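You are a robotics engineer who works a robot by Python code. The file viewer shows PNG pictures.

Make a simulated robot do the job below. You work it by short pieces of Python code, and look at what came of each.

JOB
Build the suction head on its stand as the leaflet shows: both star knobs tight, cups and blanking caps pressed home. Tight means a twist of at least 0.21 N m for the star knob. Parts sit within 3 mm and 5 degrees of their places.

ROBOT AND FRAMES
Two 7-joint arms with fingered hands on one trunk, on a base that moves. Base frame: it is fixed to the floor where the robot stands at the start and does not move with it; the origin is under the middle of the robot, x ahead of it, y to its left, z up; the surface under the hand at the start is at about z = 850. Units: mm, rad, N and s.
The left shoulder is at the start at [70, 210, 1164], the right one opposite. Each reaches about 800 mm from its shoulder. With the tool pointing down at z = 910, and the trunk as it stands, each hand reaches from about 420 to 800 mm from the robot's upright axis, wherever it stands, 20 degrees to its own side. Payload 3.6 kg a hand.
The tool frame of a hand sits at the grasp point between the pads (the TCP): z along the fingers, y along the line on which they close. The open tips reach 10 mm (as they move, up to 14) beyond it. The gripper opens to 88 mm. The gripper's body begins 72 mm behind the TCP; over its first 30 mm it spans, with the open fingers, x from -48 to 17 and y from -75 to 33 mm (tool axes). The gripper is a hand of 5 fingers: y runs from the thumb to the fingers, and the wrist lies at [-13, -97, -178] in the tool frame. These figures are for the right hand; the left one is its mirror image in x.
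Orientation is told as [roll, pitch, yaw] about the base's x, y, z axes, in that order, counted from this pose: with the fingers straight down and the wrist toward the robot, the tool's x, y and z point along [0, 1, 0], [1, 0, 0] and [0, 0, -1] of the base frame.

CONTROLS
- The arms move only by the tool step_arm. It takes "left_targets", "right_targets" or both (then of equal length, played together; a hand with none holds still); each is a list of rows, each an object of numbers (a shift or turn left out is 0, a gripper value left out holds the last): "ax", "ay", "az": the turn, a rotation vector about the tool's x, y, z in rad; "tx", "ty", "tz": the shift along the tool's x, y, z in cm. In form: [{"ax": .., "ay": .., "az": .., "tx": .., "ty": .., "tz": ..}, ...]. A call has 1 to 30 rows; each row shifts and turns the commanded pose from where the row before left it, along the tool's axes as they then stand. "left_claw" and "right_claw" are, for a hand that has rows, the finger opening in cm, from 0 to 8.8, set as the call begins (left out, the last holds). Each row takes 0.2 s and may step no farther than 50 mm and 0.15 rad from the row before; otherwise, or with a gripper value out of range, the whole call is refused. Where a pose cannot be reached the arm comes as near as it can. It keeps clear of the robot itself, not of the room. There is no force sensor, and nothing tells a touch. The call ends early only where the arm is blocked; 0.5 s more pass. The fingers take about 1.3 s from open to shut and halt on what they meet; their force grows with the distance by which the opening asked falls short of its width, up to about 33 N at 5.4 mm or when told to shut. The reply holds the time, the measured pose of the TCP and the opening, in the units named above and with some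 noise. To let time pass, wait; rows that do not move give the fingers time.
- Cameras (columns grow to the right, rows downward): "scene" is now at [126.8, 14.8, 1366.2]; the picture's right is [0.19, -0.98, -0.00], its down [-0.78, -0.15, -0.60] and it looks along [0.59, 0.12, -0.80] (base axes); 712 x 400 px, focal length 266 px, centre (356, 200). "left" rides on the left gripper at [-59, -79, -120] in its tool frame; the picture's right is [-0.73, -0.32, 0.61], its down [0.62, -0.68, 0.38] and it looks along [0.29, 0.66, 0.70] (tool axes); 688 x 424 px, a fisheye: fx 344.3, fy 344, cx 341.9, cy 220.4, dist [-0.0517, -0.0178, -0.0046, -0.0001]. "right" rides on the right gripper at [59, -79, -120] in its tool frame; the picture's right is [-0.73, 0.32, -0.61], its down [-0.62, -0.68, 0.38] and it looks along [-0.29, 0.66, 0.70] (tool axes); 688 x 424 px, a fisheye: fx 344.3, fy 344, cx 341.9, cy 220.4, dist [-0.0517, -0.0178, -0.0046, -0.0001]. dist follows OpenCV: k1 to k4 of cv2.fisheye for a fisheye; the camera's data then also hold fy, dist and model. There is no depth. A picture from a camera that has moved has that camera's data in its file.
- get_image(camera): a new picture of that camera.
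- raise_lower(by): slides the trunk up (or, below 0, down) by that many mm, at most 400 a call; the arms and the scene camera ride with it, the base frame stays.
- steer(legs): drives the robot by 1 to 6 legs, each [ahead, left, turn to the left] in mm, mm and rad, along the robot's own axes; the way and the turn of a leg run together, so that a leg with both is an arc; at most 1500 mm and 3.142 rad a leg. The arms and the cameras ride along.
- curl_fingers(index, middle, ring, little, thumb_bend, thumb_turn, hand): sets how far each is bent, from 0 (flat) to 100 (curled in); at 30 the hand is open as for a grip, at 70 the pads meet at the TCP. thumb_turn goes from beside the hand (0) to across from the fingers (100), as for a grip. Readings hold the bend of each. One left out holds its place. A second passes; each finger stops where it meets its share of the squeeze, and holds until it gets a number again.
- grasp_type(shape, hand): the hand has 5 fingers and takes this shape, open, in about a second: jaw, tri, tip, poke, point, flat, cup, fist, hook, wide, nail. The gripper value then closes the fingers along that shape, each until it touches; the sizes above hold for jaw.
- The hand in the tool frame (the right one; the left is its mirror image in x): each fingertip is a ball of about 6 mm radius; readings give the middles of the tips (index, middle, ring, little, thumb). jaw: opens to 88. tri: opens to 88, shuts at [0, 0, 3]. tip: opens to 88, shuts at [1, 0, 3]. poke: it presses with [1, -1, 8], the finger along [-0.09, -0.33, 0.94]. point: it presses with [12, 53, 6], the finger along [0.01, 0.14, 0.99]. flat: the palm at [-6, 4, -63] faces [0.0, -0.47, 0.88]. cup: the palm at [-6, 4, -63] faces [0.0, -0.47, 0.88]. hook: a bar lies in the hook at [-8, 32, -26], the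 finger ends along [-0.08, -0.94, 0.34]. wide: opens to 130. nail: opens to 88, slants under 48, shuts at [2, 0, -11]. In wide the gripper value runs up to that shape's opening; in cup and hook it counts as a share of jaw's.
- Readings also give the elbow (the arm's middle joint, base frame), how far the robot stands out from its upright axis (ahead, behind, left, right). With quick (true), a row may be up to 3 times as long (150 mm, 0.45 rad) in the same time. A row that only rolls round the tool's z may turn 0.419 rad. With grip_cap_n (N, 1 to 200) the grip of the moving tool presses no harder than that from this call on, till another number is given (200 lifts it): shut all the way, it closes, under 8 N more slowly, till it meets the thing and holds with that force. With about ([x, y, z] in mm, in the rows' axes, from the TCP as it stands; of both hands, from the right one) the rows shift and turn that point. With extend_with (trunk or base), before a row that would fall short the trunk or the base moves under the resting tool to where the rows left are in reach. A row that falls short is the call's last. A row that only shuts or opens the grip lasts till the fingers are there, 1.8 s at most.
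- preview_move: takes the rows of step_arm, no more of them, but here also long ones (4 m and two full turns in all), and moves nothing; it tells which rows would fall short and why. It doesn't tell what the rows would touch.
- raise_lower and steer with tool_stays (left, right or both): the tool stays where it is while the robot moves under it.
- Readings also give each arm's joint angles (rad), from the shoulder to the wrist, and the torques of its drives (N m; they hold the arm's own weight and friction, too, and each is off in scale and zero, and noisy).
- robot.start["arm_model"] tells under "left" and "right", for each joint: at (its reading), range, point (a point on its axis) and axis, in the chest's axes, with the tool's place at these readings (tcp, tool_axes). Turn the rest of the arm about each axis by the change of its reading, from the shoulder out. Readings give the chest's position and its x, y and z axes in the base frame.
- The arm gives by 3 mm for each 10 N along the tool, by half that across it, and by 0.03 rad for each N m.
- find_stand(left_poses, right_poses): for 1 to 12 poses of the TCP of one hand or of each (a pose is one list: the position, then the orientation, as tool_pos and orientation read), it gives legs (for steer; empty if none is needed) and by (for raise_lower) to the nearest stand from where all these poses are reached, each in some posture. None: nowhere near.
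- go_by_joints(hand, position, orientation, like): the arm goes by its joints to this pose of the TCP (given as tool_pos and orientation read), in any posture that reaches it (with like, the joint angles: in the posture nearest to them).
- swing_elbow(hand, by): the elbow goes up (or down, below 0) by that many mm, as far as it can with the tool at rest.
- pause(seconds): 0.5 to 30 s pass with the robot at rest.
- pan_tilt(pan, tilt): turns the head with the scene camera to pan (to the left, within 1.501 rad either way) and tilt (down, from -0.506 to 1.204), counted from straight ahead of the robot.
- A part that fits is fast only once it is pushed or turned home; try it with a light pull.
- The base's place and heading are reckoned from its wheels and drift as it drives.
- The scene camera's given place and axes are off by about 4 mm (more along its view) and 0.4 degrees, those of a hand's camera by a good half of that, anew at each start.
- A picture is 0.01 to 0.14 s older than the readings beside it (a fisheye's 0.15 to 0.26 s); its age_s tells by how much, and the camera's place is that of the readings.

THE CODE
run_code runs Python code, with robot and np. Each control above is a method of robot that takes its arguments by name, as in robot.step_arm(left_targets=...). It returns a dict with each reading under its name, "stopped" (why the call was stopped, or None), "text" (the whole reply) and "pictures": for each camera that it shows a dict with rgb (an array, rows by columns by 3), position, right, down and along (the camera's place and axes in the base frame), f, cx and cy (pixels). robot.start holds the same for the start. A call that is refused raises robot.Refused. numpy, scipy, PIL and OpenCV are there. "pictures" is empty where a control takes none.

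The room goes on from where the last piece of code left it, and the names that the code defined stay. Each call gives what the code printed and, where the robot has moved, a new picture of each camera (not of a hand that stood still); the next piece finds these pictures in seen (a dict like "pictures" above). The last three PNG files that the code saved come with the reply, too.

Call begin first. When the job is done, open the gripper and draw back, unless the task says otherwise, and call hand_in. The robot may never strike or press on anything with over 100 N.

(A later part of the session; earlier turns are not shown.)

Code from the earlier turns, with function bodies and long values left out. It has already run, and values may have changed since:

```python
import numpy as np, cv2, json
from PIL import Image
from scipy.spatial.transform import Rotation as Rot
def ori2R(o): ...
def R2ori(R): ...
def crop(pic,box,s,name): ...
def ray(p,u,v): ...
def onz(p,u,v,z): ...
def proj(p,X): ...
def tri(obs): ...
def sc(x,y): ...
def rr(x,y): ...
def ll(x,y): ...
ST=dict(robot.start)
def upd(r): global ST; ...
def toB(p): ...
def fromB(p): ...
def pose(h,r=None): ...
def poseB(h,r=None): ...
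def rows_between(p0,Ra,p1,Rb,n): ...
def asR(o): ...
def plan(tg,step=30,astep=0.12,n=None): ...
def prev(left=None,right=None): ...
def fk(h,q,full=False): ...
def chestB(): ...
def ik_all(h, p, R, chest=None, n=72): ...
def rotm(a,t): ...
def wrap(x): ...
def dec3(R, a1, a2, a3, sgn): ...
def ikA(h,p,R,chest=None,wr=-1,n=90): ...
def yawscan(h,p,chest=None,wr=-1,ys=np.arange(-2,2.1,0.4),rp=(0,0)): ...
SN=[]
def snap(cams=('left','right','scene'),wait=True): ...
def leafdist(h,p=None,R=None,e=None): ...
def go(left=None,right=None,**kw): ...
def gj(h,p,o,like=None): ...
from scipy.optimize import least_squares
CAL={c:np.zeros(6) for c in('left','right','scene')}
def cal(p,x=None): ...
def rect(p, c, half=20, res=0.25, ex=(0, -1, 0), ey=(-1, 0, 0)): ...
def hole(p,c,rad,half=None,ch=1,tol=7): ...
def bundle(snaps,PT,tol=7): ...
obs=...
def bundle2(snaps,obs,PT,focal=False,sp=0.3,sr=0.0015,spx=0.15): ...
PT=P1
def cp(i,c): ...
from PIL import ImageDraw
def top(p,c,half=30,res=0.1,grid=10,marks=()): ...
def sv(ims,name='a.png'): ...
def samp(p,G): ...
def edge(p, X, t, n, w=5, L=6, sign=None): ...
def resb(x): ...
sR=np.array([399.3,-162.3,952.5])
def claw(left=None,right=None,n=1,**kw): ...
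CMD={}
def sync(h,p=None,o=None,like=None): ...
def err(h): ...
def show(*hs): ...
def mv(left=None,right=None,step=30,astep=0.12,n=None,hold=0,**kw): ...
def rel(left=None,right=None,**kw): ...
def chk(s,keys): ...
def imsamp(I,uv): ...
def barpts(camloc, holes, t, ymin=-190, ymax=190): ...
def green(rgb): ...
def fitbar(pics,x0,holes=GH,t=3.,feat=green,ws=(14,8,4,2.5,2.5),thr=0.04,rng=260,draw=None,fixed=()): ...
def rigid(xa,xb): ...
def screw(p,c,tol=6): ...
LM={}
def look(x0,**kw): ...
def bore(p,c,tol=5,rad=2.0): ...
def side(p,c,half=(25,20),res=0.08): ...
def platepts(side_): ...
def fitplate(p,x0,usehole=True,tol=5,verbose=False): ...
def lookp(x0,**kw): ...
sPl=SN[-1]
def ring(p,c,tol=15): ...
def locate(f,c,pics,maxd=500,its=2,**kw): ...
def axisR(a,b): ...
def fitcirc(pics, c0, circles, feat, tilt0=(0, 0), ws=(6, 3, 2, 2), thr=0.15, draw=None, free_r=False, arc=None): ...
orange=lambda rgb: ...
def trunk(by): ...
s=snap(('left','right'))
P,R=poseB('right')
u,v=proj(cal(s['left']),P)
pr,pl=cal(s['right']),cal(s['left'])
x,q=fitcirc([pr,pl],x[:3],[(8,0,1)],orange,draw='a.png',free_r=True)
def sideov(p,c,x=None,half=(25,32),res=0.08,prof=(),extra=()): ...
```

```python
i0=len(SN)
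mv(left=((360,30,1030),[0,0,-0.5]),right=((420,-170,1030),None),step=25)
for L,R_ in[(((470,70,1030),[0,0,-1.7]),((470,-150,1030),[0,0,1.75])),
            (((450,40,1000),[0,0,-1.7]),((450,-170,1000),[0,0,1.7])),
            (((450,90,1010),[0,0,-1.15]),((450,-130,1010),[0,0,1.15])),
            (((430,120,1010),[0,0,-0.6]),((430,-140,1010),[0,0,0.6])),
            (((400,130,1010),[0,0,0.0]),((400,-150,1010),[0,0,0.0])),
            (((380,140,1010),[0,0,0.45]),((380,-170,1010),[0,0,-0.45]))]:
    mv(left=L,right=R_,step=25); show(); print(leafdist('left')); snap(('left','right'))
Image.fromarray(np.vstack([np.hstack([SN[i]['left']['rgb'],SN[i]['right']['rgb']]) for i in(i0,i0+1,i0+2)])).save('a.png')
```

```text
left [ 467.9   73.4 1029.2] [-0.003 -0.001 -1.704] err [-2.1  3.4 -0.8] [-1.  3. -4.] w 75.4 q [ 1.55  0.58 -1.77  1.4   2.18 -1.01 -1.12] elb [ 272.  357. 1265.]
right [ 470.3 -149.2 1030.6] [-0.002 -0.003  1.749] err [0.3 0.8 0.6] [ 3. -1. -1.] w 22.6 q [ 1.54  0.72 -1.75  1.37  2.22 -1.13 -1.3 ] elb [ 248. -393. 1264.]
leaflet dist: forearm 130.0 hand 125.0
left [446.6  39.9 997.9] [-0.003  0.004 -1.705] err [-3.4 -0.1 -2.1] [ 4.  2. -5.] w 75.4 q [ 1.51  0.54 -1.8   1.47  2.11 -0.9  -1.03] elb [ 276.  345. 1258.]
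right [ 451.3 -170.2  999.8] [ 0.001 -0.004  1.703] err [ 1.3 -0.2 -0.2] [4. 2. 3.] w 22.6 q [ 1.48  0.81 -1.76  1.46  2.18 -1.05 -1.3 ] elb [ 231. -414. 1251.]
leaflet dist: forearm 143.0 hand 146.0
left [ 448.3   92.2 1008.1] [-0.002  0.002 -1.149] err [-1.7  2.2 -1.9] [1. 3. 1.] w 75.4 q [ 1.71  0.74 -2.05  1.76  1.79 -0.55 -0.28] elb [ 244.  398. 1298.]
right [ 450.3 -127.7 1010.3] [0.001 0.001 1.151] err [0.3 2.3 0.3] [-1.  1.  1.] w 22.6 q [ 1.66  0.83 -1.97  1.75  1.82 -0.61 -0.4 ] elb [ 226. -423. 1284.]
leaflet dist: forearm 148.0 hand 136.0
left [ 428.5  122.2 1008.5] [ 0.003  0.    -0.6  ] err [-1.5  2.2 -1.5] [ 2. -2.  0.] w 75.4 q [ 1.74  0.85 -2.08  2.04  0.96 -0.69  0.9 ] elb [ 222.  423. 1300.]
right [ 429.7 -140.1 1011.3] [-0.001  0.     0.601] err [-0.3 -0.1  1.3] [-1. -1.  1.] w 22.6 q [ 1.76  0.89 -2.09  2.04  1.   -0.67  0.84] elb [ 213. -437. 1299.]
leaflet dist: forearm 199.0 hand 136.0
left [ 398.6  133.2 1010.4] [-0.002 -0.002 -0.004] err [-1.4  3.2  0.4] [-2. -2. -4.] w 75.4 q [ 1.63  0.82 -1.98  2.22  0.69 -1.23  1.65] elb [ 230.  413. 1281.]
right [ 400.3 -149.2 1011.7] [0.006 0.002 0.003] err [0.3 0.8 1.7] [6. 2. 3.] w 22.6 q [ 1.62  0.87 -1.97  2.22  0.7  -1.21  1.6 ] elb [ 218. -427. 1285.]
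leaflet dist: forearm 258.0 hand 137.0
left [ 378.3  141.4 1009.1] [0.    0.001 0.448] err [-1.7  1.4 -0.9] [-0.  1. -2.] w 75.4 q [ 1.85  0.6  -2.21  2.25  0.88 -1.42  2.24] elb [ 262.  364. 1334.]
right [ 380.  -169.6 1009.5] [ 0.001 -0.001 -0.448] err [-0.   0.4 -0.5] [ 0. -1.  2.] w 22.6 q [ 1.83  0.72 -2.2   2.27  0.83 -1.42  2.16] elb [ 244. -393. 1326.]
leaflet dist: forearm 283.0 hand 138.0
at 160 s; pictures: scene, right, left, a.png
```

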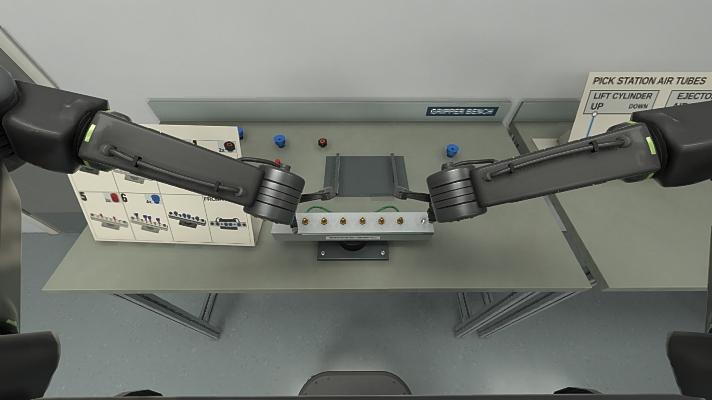

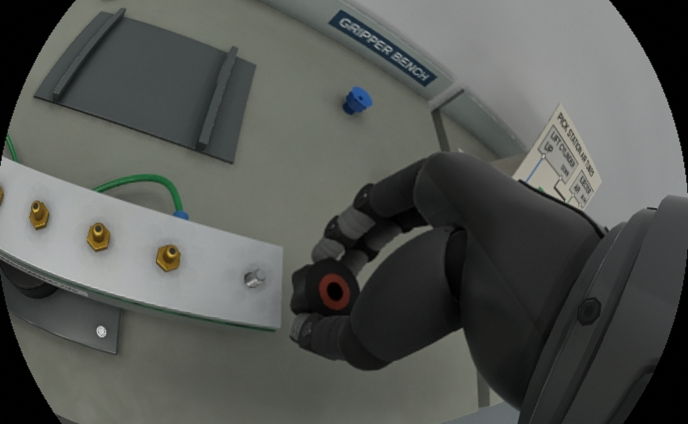

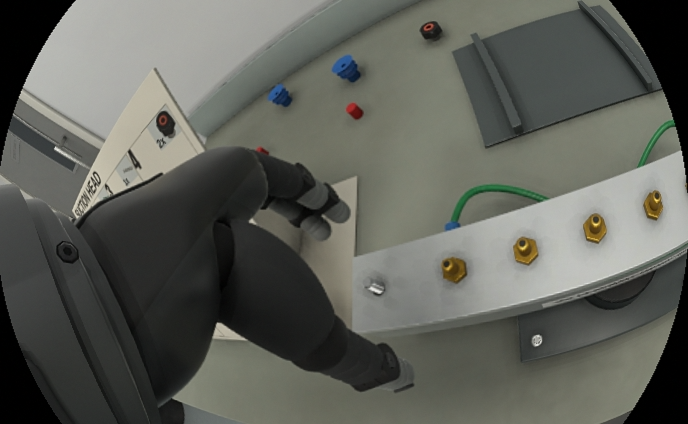

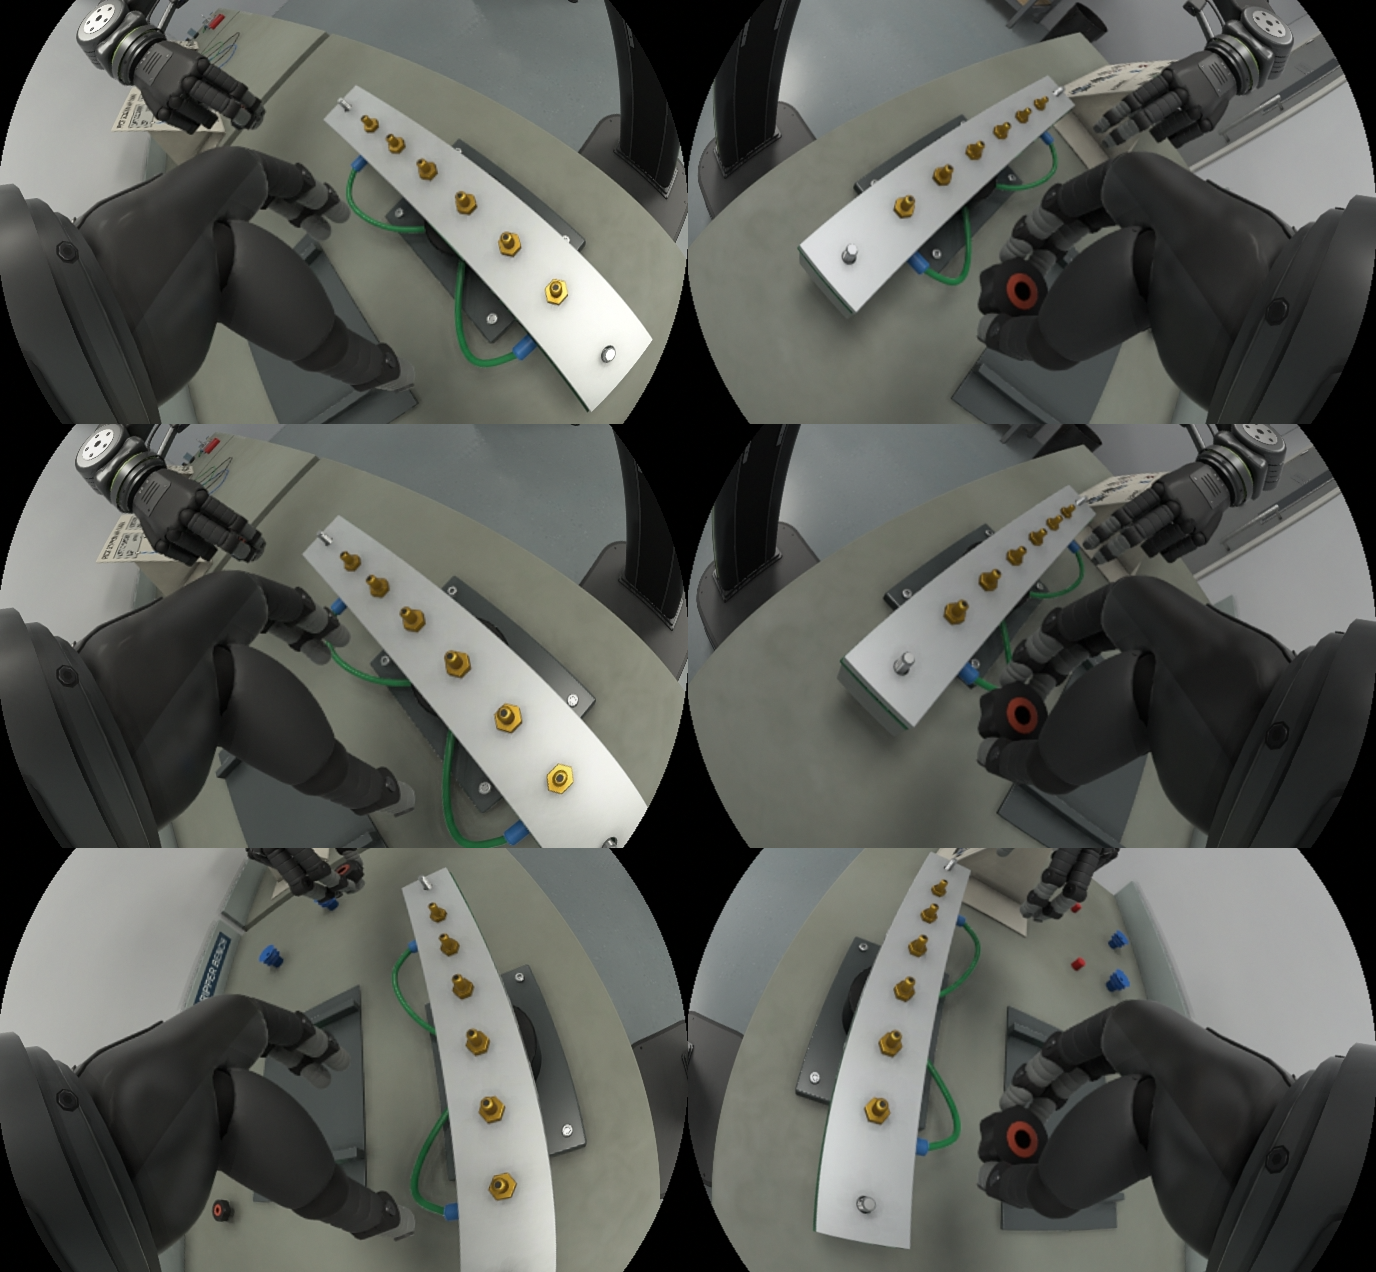

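```python
def bore(p,c,tol=5,rad=1.7,thr=9):
    uv=proj(p,c)
    if not(10<uv[0]<p['rgb'].shape[1]-10 and 10<uv[1]<p['rgb'].shape[0]-10) or np.hypot(uv[0]-p['cx'],uv[1]-p['cy'])>325: return None
    im,G=rect(p,c,tol+5,0.125); f=im.astype(float); y=f[...,0]*0.6+f[...,1]*0.4-0.7*f[...,2]
    yy,xx=np.mgrid[-32:33,-32:33]*0.125; r=np.hypot(xx,yy); ann=(r>rad+0.4)&(r<rad+1.4); k2=(r<rad-0.3)*1.; k2/=k2.sum()
    y=np.clip(y,None,np.percentile(y,92)); inner=cv2.filter2D(y,-1,k2); a=np.arctan2(yy,xx); secs=[]
    for j in range(4):
        k=(ann&(np.cos(a-j*np.pi/2)>0.7))*1.; secs.append(cv2.filter2D(y,-1,k/k.sum()))
    gate=np.min(secs,0)-inner; sc_=np.mean(secs,0)-inner; g2=gate.copy(); g2[np.linalg.norm(G-c,axis=2)>tol]=-99
    i=np.unravel_index(g2.argmax(),g2.shape)
    if g2[i]<thr: return None
    near=np.linalg.norm(G-G[i],axis=2)<1.5; mx=sc_[near].max(); m=near&(sc_>0.8*mx); w=(sc_-0.8*mx)[m]
    return (G[m]*w[:,None]).sum(0)/w.sum(),g2[i]
PTS=dict(PT)
for j in range(6): PTS['n%d'%j]=(np.array([400.5,5.3+(2.5-j)*45.2,952.5]),0)
PTS['scR']=(LM['scR'],0);PTS['scL']=(LM['scL'],0);PTS['sfR']=(np.array([444,-69.4,864.5]),0);PTS['sfL']=(np.array([444.5,80.7,864.5]),0)
iPl=[i for i,s_ in enumerate(SN) if s_ is sPl][0]
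def collect(tol):
    new=[]
    for i in list(range(16))+list(range(iPl,len(SN))):
        for c in('left','right'):
            if c not in SN[i]: continue
            p=cp(i,c)
            for k,(X,r) in PTS.items():
                dist=np.linalg.norm(p['position']-X); h=None
                if k[0]=='n' and i>=iPl and dist<290: h=bore(p,X,tol)
                if k[0]=='s' and dist<400: h=screw(p,X,tol+2)
                if h: new.append((i,c,k,proj(p,h[0]),0))
    return new
new=collect(6); print(len(new),{k:sum(o[2]==k for o in new) for k in PTS if k[0] in 'ns'})
# sparse bundle
def bundle3(obs,PT,sp=0.45,sr=0.0012,spx=0.15):
    ks=sorted({o[2] for o in obs}); cs=['left','right','scene']; pics=sorted({(o[0],o[1]) for o in obs})
    by={pc:([ks.index(o[2]) for o in obs if (o[0],o[1])==pc],np.array([o[3] for o in obs if (o[0],o[1])==pc])) for pc in pics}
    n0=18;n1=n0+3*len(ks); N=n1+6*len(pics)
    x=np.r_[np.concatenate([CAL[c] for c in cs]),np.concatenate([PT[k][0] for k in ks]),np.zeros(6*len(pics))]
    pri=np.r_[np.tile(1/np.array([2.5,2.5,4,.005,.005,.005]),3),np.zeros(3*len(ks)),np.tile(1/np.r_[[sp]*3,[sr]*3],len(pics))]
    for it in range(12):
        H=np.diag(pri**2+1e-6); g=pri**2*x; E={}
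        for j,(i,c) in enumerate(pics):
            ci=cs.index(c); v=x[6*ci:6*ci+6]+x[n1+6*j:n1+6*j+6]; idx,uv=by[i,c]; X=x[n0:n1].reshape(-1,3)[idx]
            p=cal(SN[i][c],v); e=proj(p,X)-uv; E[i,c]=e; J=np.zeros((len(idx),2,N))
            for a in range(6):
                d=np.zeros(6); d[a]=1e-4; J[:,:,6*ci+a]=J[:,:,n1+6*j+a]=(proj(cal(SN[i][c],v+d),X)-uv-e)/1e-4
            for a in range(3):
                dd=(proj(p,X+np.eye(3)[a]*1e-3)-uv-e)/1e-3
                for m,k in enumerate(idx): J[m,:,n0+3*k+a]=dd[m]
            w=1/spx/np.sqrt(1+(np.linalg.norm(e,axis=1)/max(0.4,6/2**it))**2); J=(J*w[:,None,None]).reshape(-1,N); H+=J.T@J; g+=J.T@(e*w[:,None]).ravel()
        x=x-np.linalg.solve(H,g)
    sd=np.sqrt(np.diag(np.linalg.inv(H))); e=np.vstack(list(E.values())); print('median px',np.median(abs(e)),'outliers',(np.linalg.norm(e,axis=1)>1).sum(),len(e))
    for j,c in enumerate(cs): print(c,x[6*j:6*j+3].round(2),(x[6*j+3:6*j+6]*1e3).round(1),'sd',sd[6*j:6*j+3].round(2))
    D=x[n1:].reshape(-1,6); print('pose noise',D.std(0)*[1,1,1,1e3,1e3,1e3])
    return {c:x[6*j:6*j+6] for j,c in enumerate(cs)},{k:(x[n0+3*j:n0+3+3*j],PT[k][1]) for j,k in enumerate(ks)},{pc:D[j] for j,pc in enumerate(pics)}
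C3,P3,D3=bundle3(obs+new,PTS)
for k in P3: print(k,P3[k][0].round(2),(P3[k][0]-PTS[k][0]).round(2))
for pc_ in D3:
    if pc_[0]>=iPl: print(pc_,(D3[pc_]*[1,1,1,1e3,1e3,1e3]).round(1),sum((o[0],o[1])==pc_ for o in new))
```

```text
110 {'n0': 7, 'n1': 9, 'n2': 11, 'n3': 12, 'n4': 11, 'n5': 9, 'scR': 20, 'scL': 15, 'sfR': 10, 'sfL': 6}
median px 0.03774951642913038 outliers 0 408
left [-1.51  0.86  5.77] [2.4 4.  3.9] sd [0.71 0.49 0.77]
right [ 1.96 -1.76  3.02] [-1.6  3.5 -1.3] sd [0.69 0.5  0.8 ]
scene [-1.26  0.49  1.85] [-3.   4.9  0.9] sd [1.45 1.62 1.11]
pose noise [0.399 0.386 0.607 0.864 0.594 0.767]
g0 [575.63  84.93 871.16] [0.44 0.47 1.33]
g1 [577.68  39.99 871.25] [0.57 0.49 1.35]
g2 [579.74  -4.97 871.33] [0.7  0.5  1.36]
g3 [581.82 -50.86 871.43] [0.84 0.51 1.37]
g4 [583.9  -95.77 871.48] [0.97 0.51 1.38]
g5 [ 585.94 -140.68  871.59] [1.12 0.51 1.37]
gL [573.06 139.86 871.21] [0.29 0.43 1.3 ]
gR [ 588.48 -195.62  871.68] [1.31 0.48 1.35]
n0 [400.35 118.85 955.13] [-0.15  0.55  2.63]
n1 [400.52  73.99 955.03] [0.02 0.89 2.53]
n2 [400.72  29.06 955.12] [0.22 1.16 2.62]
n3 [400.92 -17.05 955.03] [0.42 0.25 2.53]
n4 [401.08 -62.1  955.06] [0.58 0.4  2.56]
n5 [ 401.27 -107.13  954.88] [0.77 0.57 2.38]
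pL [676.04 133.66 876.22] [0.31 0.72 1.19]
pR [ 675.44 -201.88  876.65] [1.27 0.75 1.37]
scL [355.88  80.87 865.79] [ 0.72 -0.06  1.49]
scR [355.77 -69.11 866.14] [1.09 0.03 1.27]
sfL [446.07  80.88 865.79] [1.57 0.18 1.29]
sfR [445.77 -69.15 865.98] [1.77 0.25 1.48]
(37, 'left') [-0.2  0.2 -0.3 -1.  -0.2  0.3] 5
(37, 'right') [-0.2 -0.  -0.4  0.6 -0.3 -1.5] 5
(39, 'right') [-0.4  1.1  0.  -1.1 -0.3 -1.7] 1
(44, 'left') [ 0.4  0.4 -0.4 -0.9  0.3 -1.2] 2
(44, 'right') [-0.5 -0.2 -0.1  0.4 -1.2  0.1] 1
(45, 'left') [-0.3 -0.3  0.6  0.2 -0.3  1.1] 6
(45, 'right') [ 0.3  0.7  0.7 -0.3  0.4 -0.1] 3
(46, 'left') [-0.  -0.2  0.4  1.2  0.1  1. ] 8
(46, 'right') [-0.1 -0.5  0.   0.6 -0.2  0.1] 2
(47, 'left') [-0.4 -0.1  0.3  0.9  0.5  0.8] 7
(47, 'right') [ 0.5  0.4  1.4 -0.7  2.1 -0.2] 6
(48, 'left') [-0.3  0.4  0.3 -0.1 -0.5  1.3] 7
(48, 'right') [ 0.2 -0.6 -0.3  0.5  0.4 -0.4] 7
(49, 'left') [-0.6  0.3 -1.5 -0.   0.7  0.2] 7
(49, 'right') [ 0.1 -0.2  0.1  0.5  0.5  0.1] 5
(50, 'left') [-0.  -0.3 -0.4 -0.8  0.3 -1.2] 5
(50, 'right') [ 0.7 -0.3 -0.6 -0.8  0.   0.7] 4
at 160 s; pictures: none, as the robot has not moved
```

```python
CAL.update(C3); D1=D3; PTS=P3
NIP=[P3['n%d'%j][0] for j in range(6)]; LM={k:P3[k][0] for k in('scL','scR','sfL','sfR')}
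sL=np.array([400.6,174,954]); sR=np.array([401,-162,954])
sv([[top(cp(i,'left'),sL,9,0.06,grid=2,marks=[(sL,3)]) for i in(11,2,45,50)],[top(cp(i,'right'),sR,9,0.06,grid=2,marks=[(sR,3)]) for i in(11,4,46,47)]])
for i in(42,43,44,47,50):
    P,R=poseB('right',SN[i]['st']); pr=cal(SN[i]['right'])
    x,q=fitcirc([pr],P+R@[-2.5,-2.3,-4.5],[(8.1,0,1)],orange); print(i,q,R.T@(x[:3]-P),R.T@axisR(x[3],x[4])[:,2])
P,R=poseB('right',SN[44]['st'])
x,q=fitcirc([cp(44,'right'),cp(44,'left')],P+R@[-2.5,-2.3,-4.5],[(8.1,0,1)],orange,free_r=True); print(x,q,R.T@(x[:3]-P),R.T@axisR(x[3],x[4])[:,2])
```

```text
42 (66, np.float64(0.07)) [-3.316  3.911 -1.973] [ 0.007 -0.02  -1.   ]
43 (66, np.float64(0.07)) [-3.526 -0.028 -4.997] [-0.039 -0.001 -0.999]
44 (66, np.float64(0.05)) [-3.109 -1.537 -6.034] [ 0.053 -0.046 -0.998]
47 (66, np.float64(0.05)) [ 0.132 -1.224 -5.241] [ 0.016 -0.013 -1.   ]
50 (66, np.float64(0.06)) [-1.791 -0.984 -3.413] [ 0.002 -0.02  -1.   ]
[ 400.454 -164.051 1006.463    0.035   -0.061    0.003] (118, np.float64(0.15)) [-2.369 -1.69  -5.778] [ 0.071 -0.022 -0.997]
at 160 s; pictures: a.png
```

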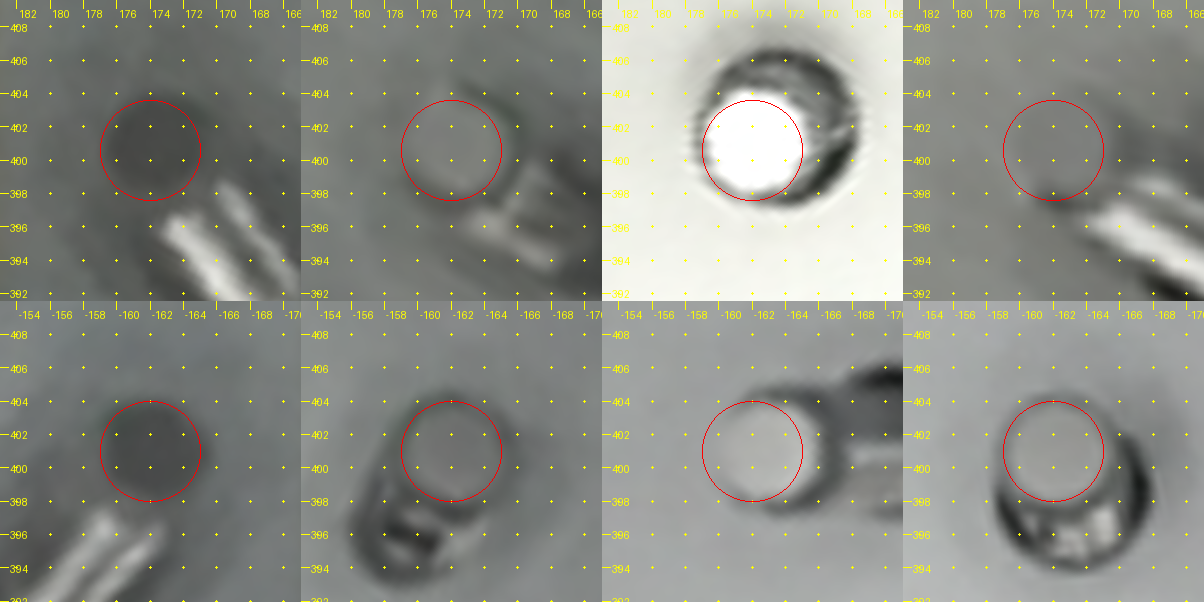

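```python
sL=np.array([400.8,173.9,954]); sR=np.array([400.9,-162.1,954])
MOUNT={}
for c in('left','right'):
    T=[];Q=[]
    for s_ in SN:
        if c in s_:
            P,R=poseB(c,s_['st']); p=s_[c]; T.append(R.T@(p['position']-P)); Q.append(R.T@np.array([p['right'],p['down'],p['along']]).T)
    T=np.array(T); Rm=Rot.from_matrix(np.array(Q)).mean(); dr=(Rot.from_matrix(np.array(Q))*Rm.inv()).as_rotvec()
    print(c,T.mean(0),T.std(0),dr.std(0)*1e3); MOUNT[c]=(T.mean(0),Rm.as_matrix())
print(T[-10:])
def toolpic(p):
    q=dict(p); t,M=MOUNT[p['cam']]; q['position']=t.copy(); q['right'],q['down'],q['along']=M.T; return cal(q)
def campose(p):
    t,M=MOUNT[p['cam']]; R=np.array([p['right'],p['down'],p['along']]).T@M.T; return p['position']-R@t,R
for i in(43,44,45,46,47,48,49,50):
    x,q=fitcirc([toolpic(SN[i]['right'])],np.array([-2,-1.3,-4.5]),[(8.1,0,1)],orange); print(i,q,x)
```

```text
left [ -58.882  -79.203 -121.007] [0.914 0.979 0.939] [1.314 1.224 1.356]
right [  59.092  -79.37  -120.22 ] [0.918 0.818 0.777] [1.484 1.266 1.   ]
[[  60.129  -80.453 -121.063]
 [  58.534  -78.667 -118.665]
 [  58.145  -78.452 -120.565]
 [  57.529  -78.97  -121.372]
 [  60.343  -78.764 -121.258]
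 [  58.227  -80.349 -120.264]
 [  60.62   -79.142 -120.919]
 [  59.006  -77.799 -119.359]
 [  59.179  -79.833 -119.946]
 [  59.317  -78.779 -118.538]]
43 (66, np.float64(0.07)) [-2.452 -0.94  -4.578 -0.003  0.041  0.   ]
44 (66, np.float64(0.05)) [-1.464 -1.969 -4.819 -0.045 -0.054 -0.   ]
45 (66, np.float64(0.05)) [-1.544 -1.248 -4.839 -0.018 -0.024  0.   ]
46 (66, np.float64(0.05)) [-1.475 -1.361 -5.017 -0.016 -0.019  0.   ]
47 (66, np.float64(0.05)) [-1.61  -1.263 -4.871 -0.013 -0.018 -0.   ]
48 (66, np.float64(0.1)) [-1.797 -1.098 -4.551 -0.014 -0.017 -0.   ]
49 (66, np.float64(0.08)) [-1.791 -1.229 -4.665 -0.023 -0.007 -0.   ]
50 (66, np.float64(0.05)) [-1.706 -1.492 -5.005 -0.021  0.     0.   ]
at 160 s; pictures: none, as the robot has not moved
```

```python
KH=22.0
kt=np.array([-1.7,-1.3,-4.8])
def at(X,o,off): R=asR(o); return (np.array(X,float)-R@off,R)
mv(right=at(sR+[0,0,KH+30],[0,0,0.7],kt),left=((370,90,1020),[0,0,-0.2]),step=25)
mv(right=at(sR+[0,0,KH+20],[0,0,1.75],kt),left=((330,-10,1000),[0,-0.25,-0.5]),step=25)
mv(right=at(sR+[0,0,KH+5],[0,0,1.75],kt),left=((320,-40,985),[0,-0.3,-0.5]),step=8); show()
def regis(p,tol=3):
    # correct a picture's pose by the known nipples and screws
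    q=cal(p); M=[]
    for X in NIP:
        if np.linalg.norm(q['position']-X)<290:
            h=bore(q,X,tol)
            if h: M.append((X,proj(q,h[0])))
    for X in LM.values():
        if np.linalg.norm(q['position']-X)<400:
            h=screw(q,X,tol+1)
            if h: M.append((X,proj(q,h[0])))
    if not M: q['n']=0; return q
    X=np.array([m[0] for m in M]);uv=np.array([m[1] for m in M])
    o=least_squares(lambda d:np.r_[((proj(cal(p,CAL[p['cam']]+d),X)-uv)/0.15).ravel(),d/np.r_[[.6]*3,[.0012]*3]],np.zeros(6),x_scale=[1,1,1,.003,.003,.003],loss='soft_l1',f_scale=2)
    q=cal(p,CAL[p['cam']]+o.x); q['n']=len(M); q['d']=o.x; return q
def lookknob(h,S,other=None,zc=None):
    s=snap((h,)+((other,) if other else ())); p=regis(s[h]); P,R=campose(s[h])
    x,q=fitcirc([p],P+R@kt,[(8.1,0,1)],orange); bot=x[:3]-KH*axisR(x[3],x[4])[:,2]
    print('own cam: top-stud',(x[:3]-S).round(2),'tilt',x[3:5],'bottom-stud',(bot-S).round(2),q,'nreg',p['n'],'in hand',(R.T@(x[:3]-P)).round(1))
    if other:
        po=regis(s[other]); x2,q=fitcirc([p,po],x[:3],[(8.1,0,1)],orange); print('both: top-stud',(x2[:3]-S).round(2),x2[3:5],q,po['n'])
        sv([sideov(po,S+[0,0,8],x,half=(25,30),res=0.07,prof=[(8,0),(9,-KH)],extra=[(S,3),(S-[0,0,16],4)]),sideov(p,S+[0,0,8],x,half=(25,30),res=0.07,prof=[(8,0),(9,-KH)],extra=[(S,3),(S-[0,0,16],4)])])
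    return x
x=lookknob('right',sR,'left')
```

```text
left [317.8 -37.9 984.5] [-0.002 -0.3   -0.495] err [-2.2  2.1 -0.5] [-2.  1.  4.] w 75.4 q [ 1.59  0.31 -2.18  2.31  0.16 -1.34  1.96] elb [ 303.  279. 1262.]
right [ 396.8 -160.9  976. ] [0.002 0.    1.749] err [-2.2  0.2 -0.2] [-0.  2. -1.] w 22.2 q [ 1.52  0.88 -1.88  1.68  2.15 -0.92 -1.26] elb [ 218. -432. 1256.]
own cam: top-stud [-0.67  1.09 27.56] tilt [ 0.023 -0.012] bottom-stud [-0.4   1.59  5.56] (66, np.float64(0.09)) nreg 1 in hand [-2.9 -0.4 -5.7]
both: top-stud [-0.66  1.14 27.45] [ 0.01  -0.032] (119, np.float64(0.15)) 2
at 167 s; pictures: scene, right, left, a.png
```

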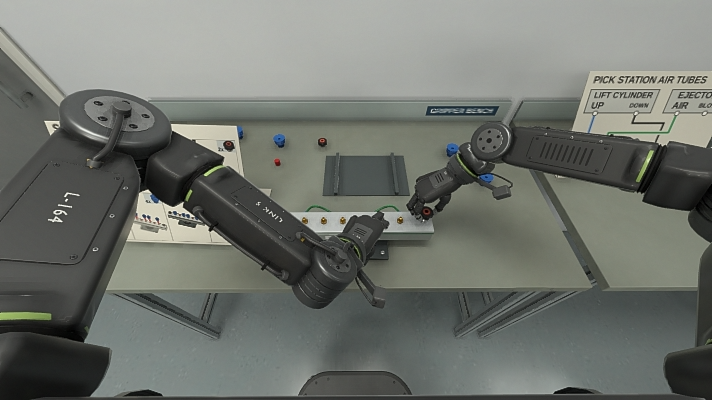

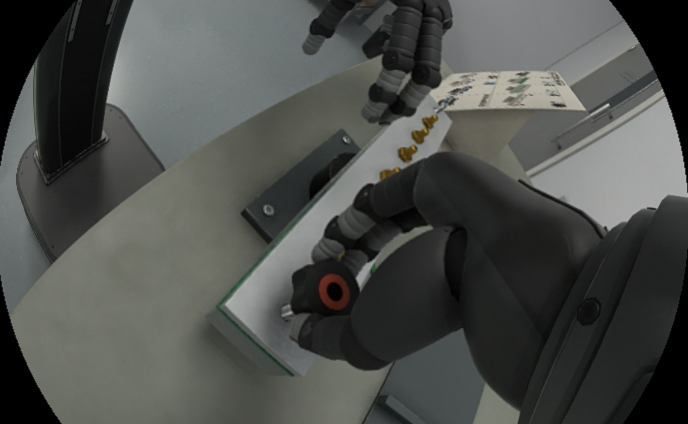

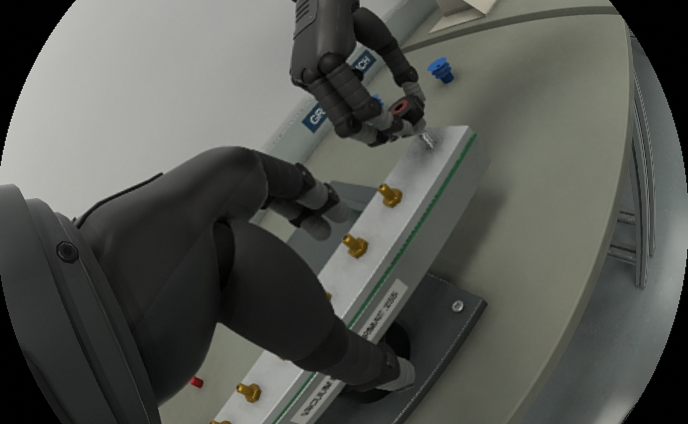

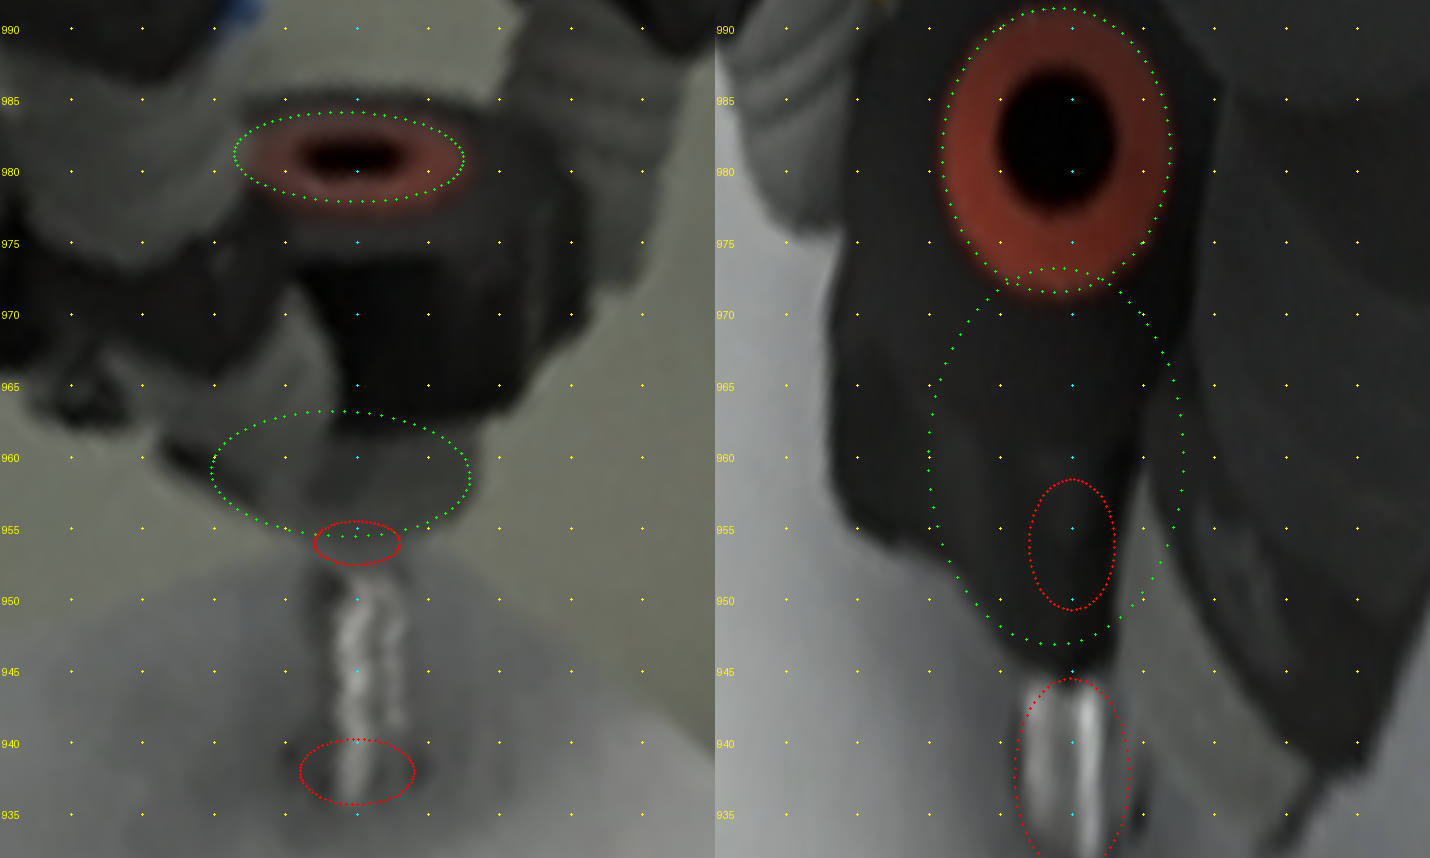

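```python
rel(right=(0.6,-1.0,-2),n=2)
rel(right=(0,0,-8),step=2); show('right'); print(ST['right_fingertips'])
x=lookknob('right',sR,'left')
```

```text
right [ 400.2 -160.7  967.1] [0.002 0.001 1.749] err [0.6 1.4 0.9] [-1.  2. -1.] w 22.2 q [ 1.5   0.88 -1.88  1.66  2.15 -0.92 -1.27] elb [ 216. -431. 1250.]
[[7.0, 16.0, 2.9], [-7.1, 17.2, 3.1], [-21.8, -4.2, -55.2], [-30.9, -5.2, -58.1], [0.9, -21.5, 1.5]]
own cam: top-stud [ 0.52  0.44 18.12] tilt [ 0.025 -0.014] bottom-stud [ 0.82  0.99 -3.87] (66, np.float64(0.06)) nreg 1 in hand [-2.2 -1.3 -4.4]
both: top-stud [ 0.42  0.28 18.3 ] [ 0.014 -0.023] (119, np.float64(0.11)) 2
at 169 s; pictures: scene, right, a.png
```

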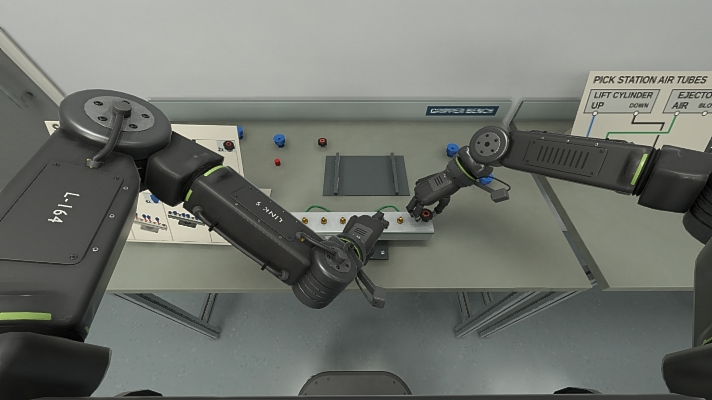

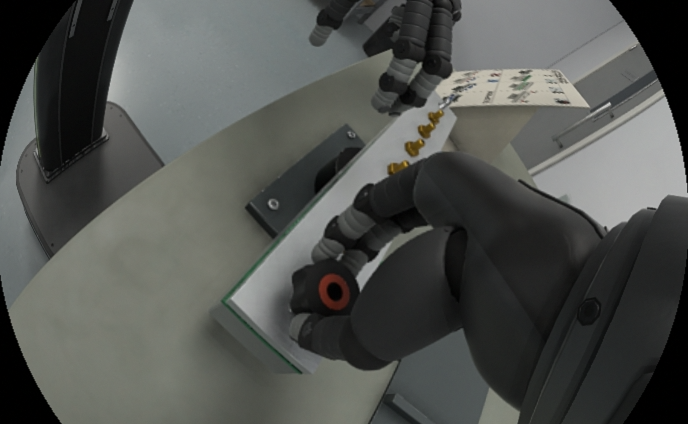

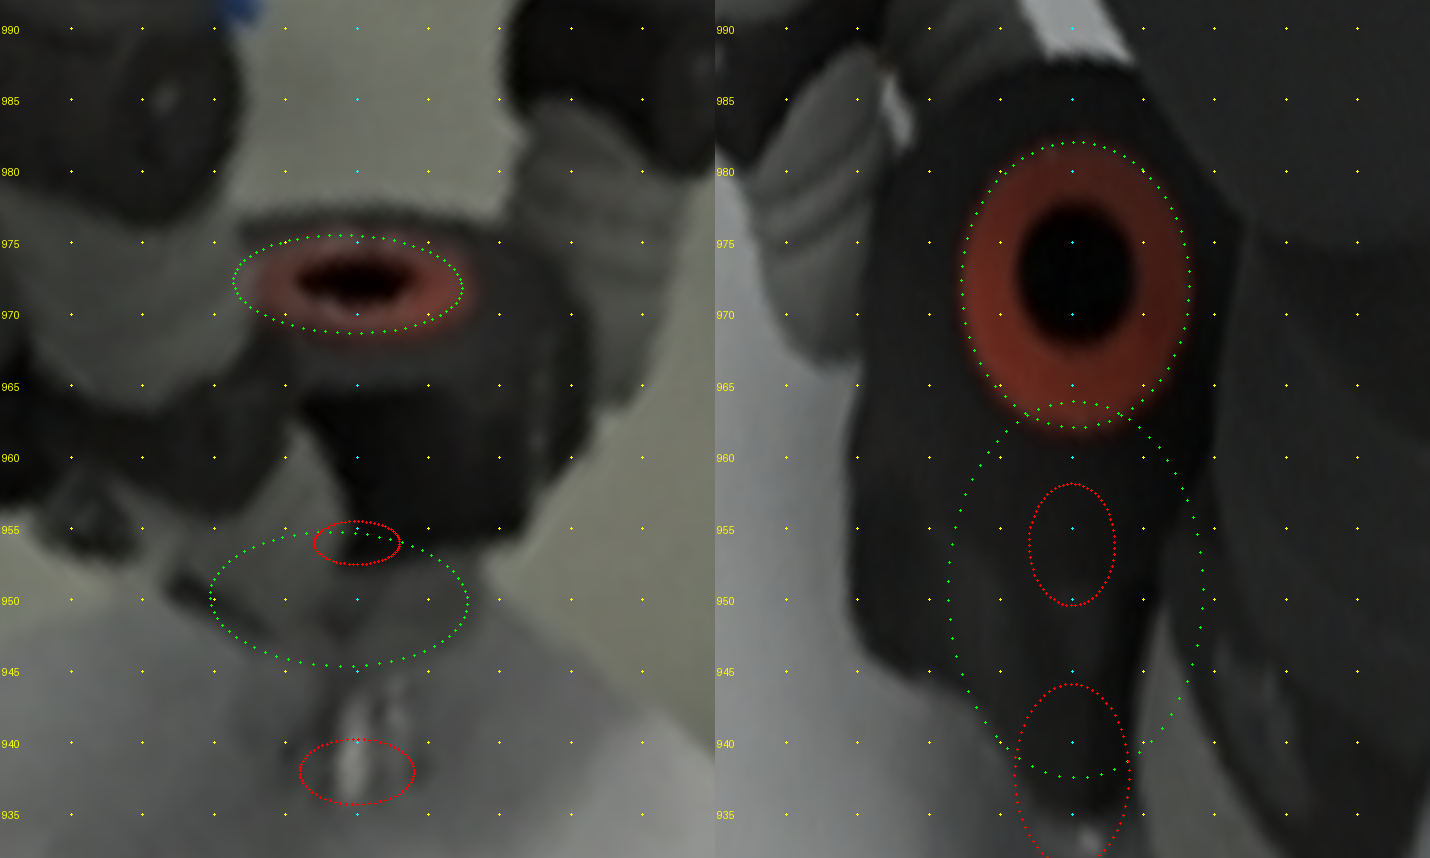

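```python
zprev=x[2]
for i in range(4):
    rel(right=(0,0,-3),n=2); show('right'); x=lookknob('right',sR,'left')
    if zprev-x[2]<1.6: break
    zprev=x[2]
```

```text
right [ 398.6 -161.1  964.5] [0.002 0.    1.749] err [-1.   1.   1.3] [-0.  2. -1.] w 22.2 q [ 1.5   0.88 -1.88  1.66  2.15 -0.91 -1.28] elb [ 218. -429. 1246.]
own cam: top-stud [ 0.37 -0.39 16.41] tilt [ 0.022 -0.008] bottom-stud [ 0.55  0.09 -5.59] (66, np.float64(0.06)) nreg 1 in hand [-1.9 -0.5 -5.4]
both: top-stud [ 0.72  0.29 15.42] [ 0.02  -0.031] (119, np.float64(0.15)) 2
right [ 397.9 -161.7  961.1] [0.002 0.001 1.747] err [-1.6  0.4  0.9] [-1.  2. -3.] w 22.2 q [ 1.48  0.87 -1.88  1.66  2.14 -0.91 -1.28] elb [ 218. -430. 1248.]
own cam: top-stud [ 0.84  0.94 10.72] tilt [ 0.012 -0.021] bottom-stud [  1.3    1.2  -11.28] (66, np.float64(0.09)) nreg 1 in hand [-3.1 -0.1 -6. ]
both: top-stud [ 0.36  0.09 11.86] [-0.007 -0.025] (118, np.float64(0.15)) 2
right [ 397.7 -161.6  960.7] [0.    0.    1.749] err [-1.9  0.5  3.5] [ 0.  0. -1.] w 22.3 q [ 1.48  0.87 -1.88  1.66  2.14 -0.9  -1.28] elb [ 219. -428. 1249.]
own cam: top-stud [ 0.7   0.34 11.75] tilt [ 0.019 -0.008] bottom-stud [  0.87   0.75 -10.24] (66, np.float64(0.1)) nreg 1 in hand [-3.4 -0.9 -5.9]
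both: top-stud [ 0.6   0.2  11.89] [ 0.006 -0.024] (117, np.float64(0.16)) 2
at 173 s; pictures: scene, right, a.png
```

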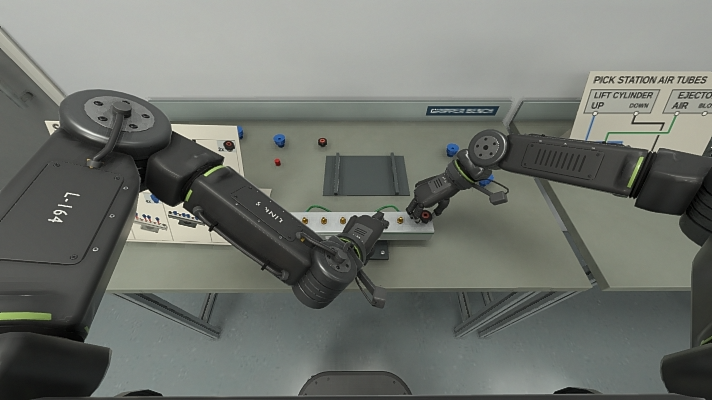

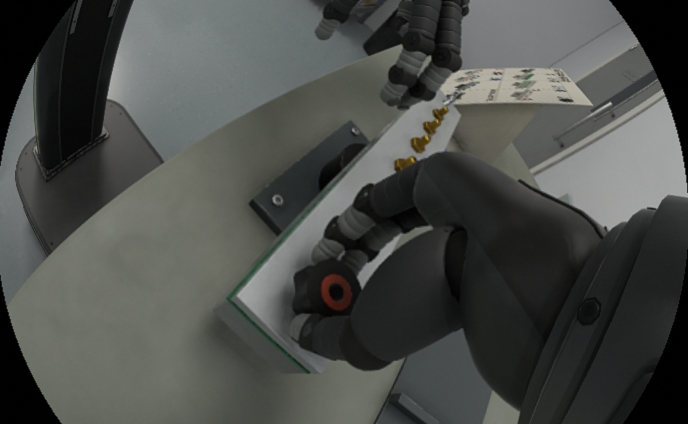

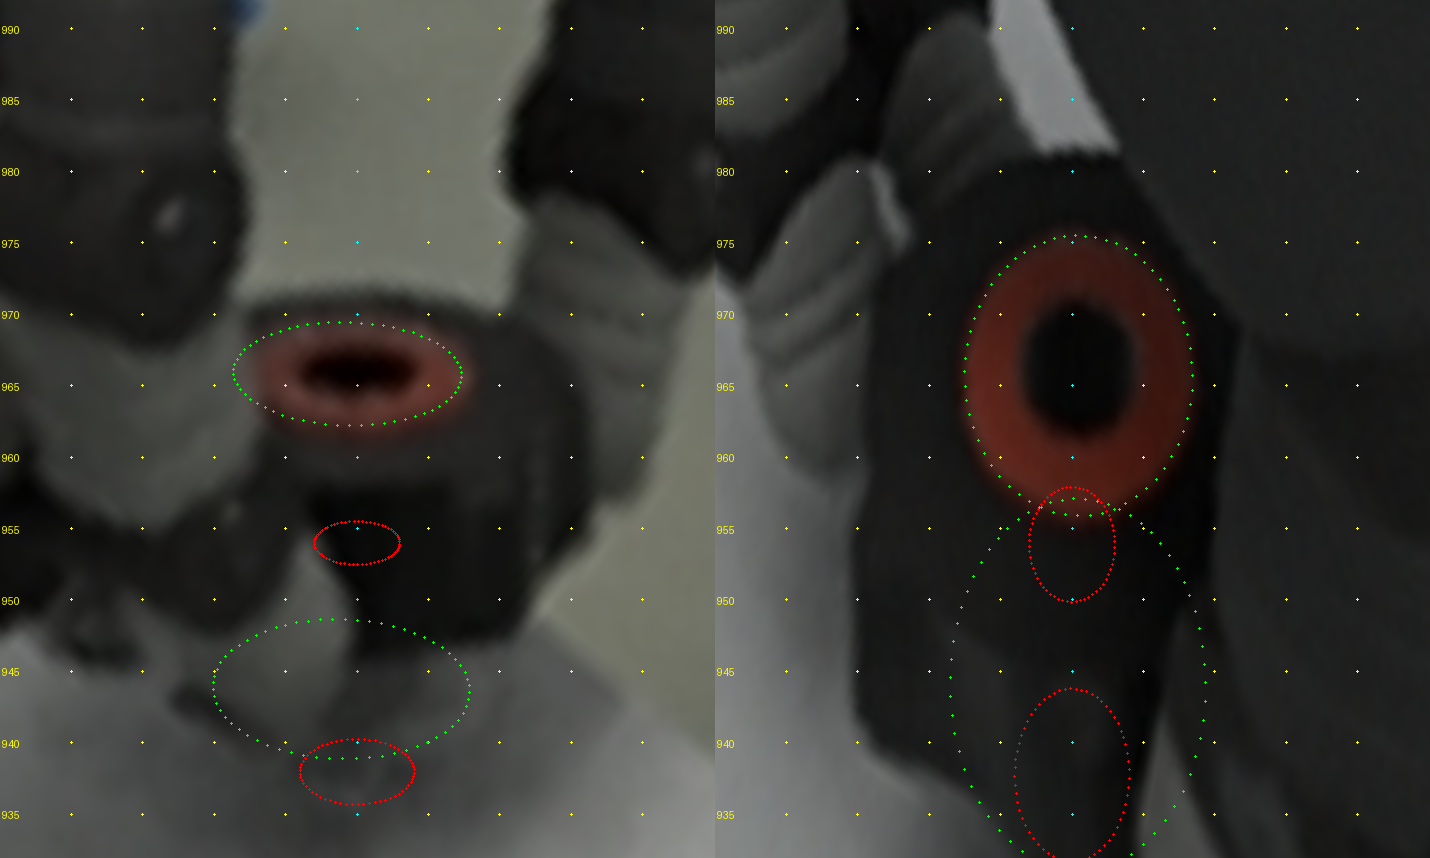

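```python
def path(h,poses,**kw):
    rows=[]; p0,Ra=CMD[h]
    for p1,Rb in poses: rows+=rows_between(p0,Ra,np.array(p1,float),Rb,1); p0,Ra=np.array(p1,float),Rb
    for i in range(0,len(rows),30):
        r=upd(robot.step_arm(**{h+'_targets':rows[i:i+30]},**kw))
        if r['stopped']: break
    CMD[h]=(p0,Ra); e,an=err(h)
    if r['stopped'] or np.linalg.norm(e)>12 or np.linalg.norm(an)>0.1:
        print('!! off',h,e.round(1),an.round(3),r['text'][-300:]); raise RuntimeError('off')
    return r
def turn(h,S,da,dz=0,astep=0.12,**kw):
    n=int(np.ceil(abs(da)/astep)); p0,R0_=CMD[h]; c=np.r_[S[:2],p0[2]]; ps=[]
    for i in range(1,n+1):
        D=Rot.from_euler('z',da*i/n).as_matrix(); ps.append((c+D@(p0-c)+[0,0,dz*i/n],D@R0_))
    return path(h,ps,**kw)
mv(left=((335,45,1005),[0,-0.25,-0.65]),step=20)
rel(right=(0,0,1))
turn('right',sR,-1.05); show('right'); print(ST['right_fingertips'],ST['right_joint torques']); x=lookknob('right',sR,'left')
turn('right',sR,-1.044,-0.5); show('right'); print(ST['right_fingertips'],ST['right_joint torques']); x=lookknob('right',sR,'left')
```

```text
right [ 401.  -161.5  958.3] [-0.     0.001  0.7  ] err [ 0.7 -0.5  0.1] [-1.  1.  0.] w 22.2 q [ 1.55  1.   -2.01  2.06  0.9  -0.62  0.68] elb [ 185. -455. 1259.]
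[[6.9, 14.3, 2.9], [-8.6, 17.0, 3.3], [-21.8, -4.2, -55.2], [-30.9, -5.2, -58.1], [0.6, -20.3, 3.1]] [7.84, 1.57, 4.43, 1.51, 0.49, 0.13, 0.12]
own cam: top-stud [ 0.8  -0.13 10.9 ] tilt [ 0.008 -0.017] bottom-stud [  1.17   0.04 -11.09] (66, np.float64(0.06)) nreg 6 in hand [-3.3 -1.2 -5.7]
both: top-stud [ 0.41 -0.13 11.4 ] [-0.011 -0.016] (129, np.float64(0.15)) 6
right [ 402.7 -161.3  959. ] [ 0.004 -0.005 -0.344] err [ 1.1 -0.3  1.3] [ 2. -6.  0.] w 22.1 q [ 1.5   0.77 -1.98  2.14  0.62 -1.42  1.95] elb [ 237. -406. 1247.]
[[7.6, 16.5, 3.3], [-7.2, 18.8, 2.4], [-21.8, -4.2, -55.2], [-30.9, -5.2, -58.1], [0.4, -19.1, 1.9]] [8.12, 0.93, 2.13, 1.68, 1.44, 0.32, -0.07]
own cam: top-stud [ 0.45 -0.67 11.13] tilt [-0.002 -0.011] bottom-stud [  0.69  -0.72 -10.87] (66, np.float64(0.1)) nreg 4 in hand [-1.4 -0.3 -6.8]
both: top-stud [ 0.35 -0.48 11.36] [-0.01  -0.018] (100, np.float64(0.15)) 6
at 181 s; pictures: scene, right, left, a.png
```

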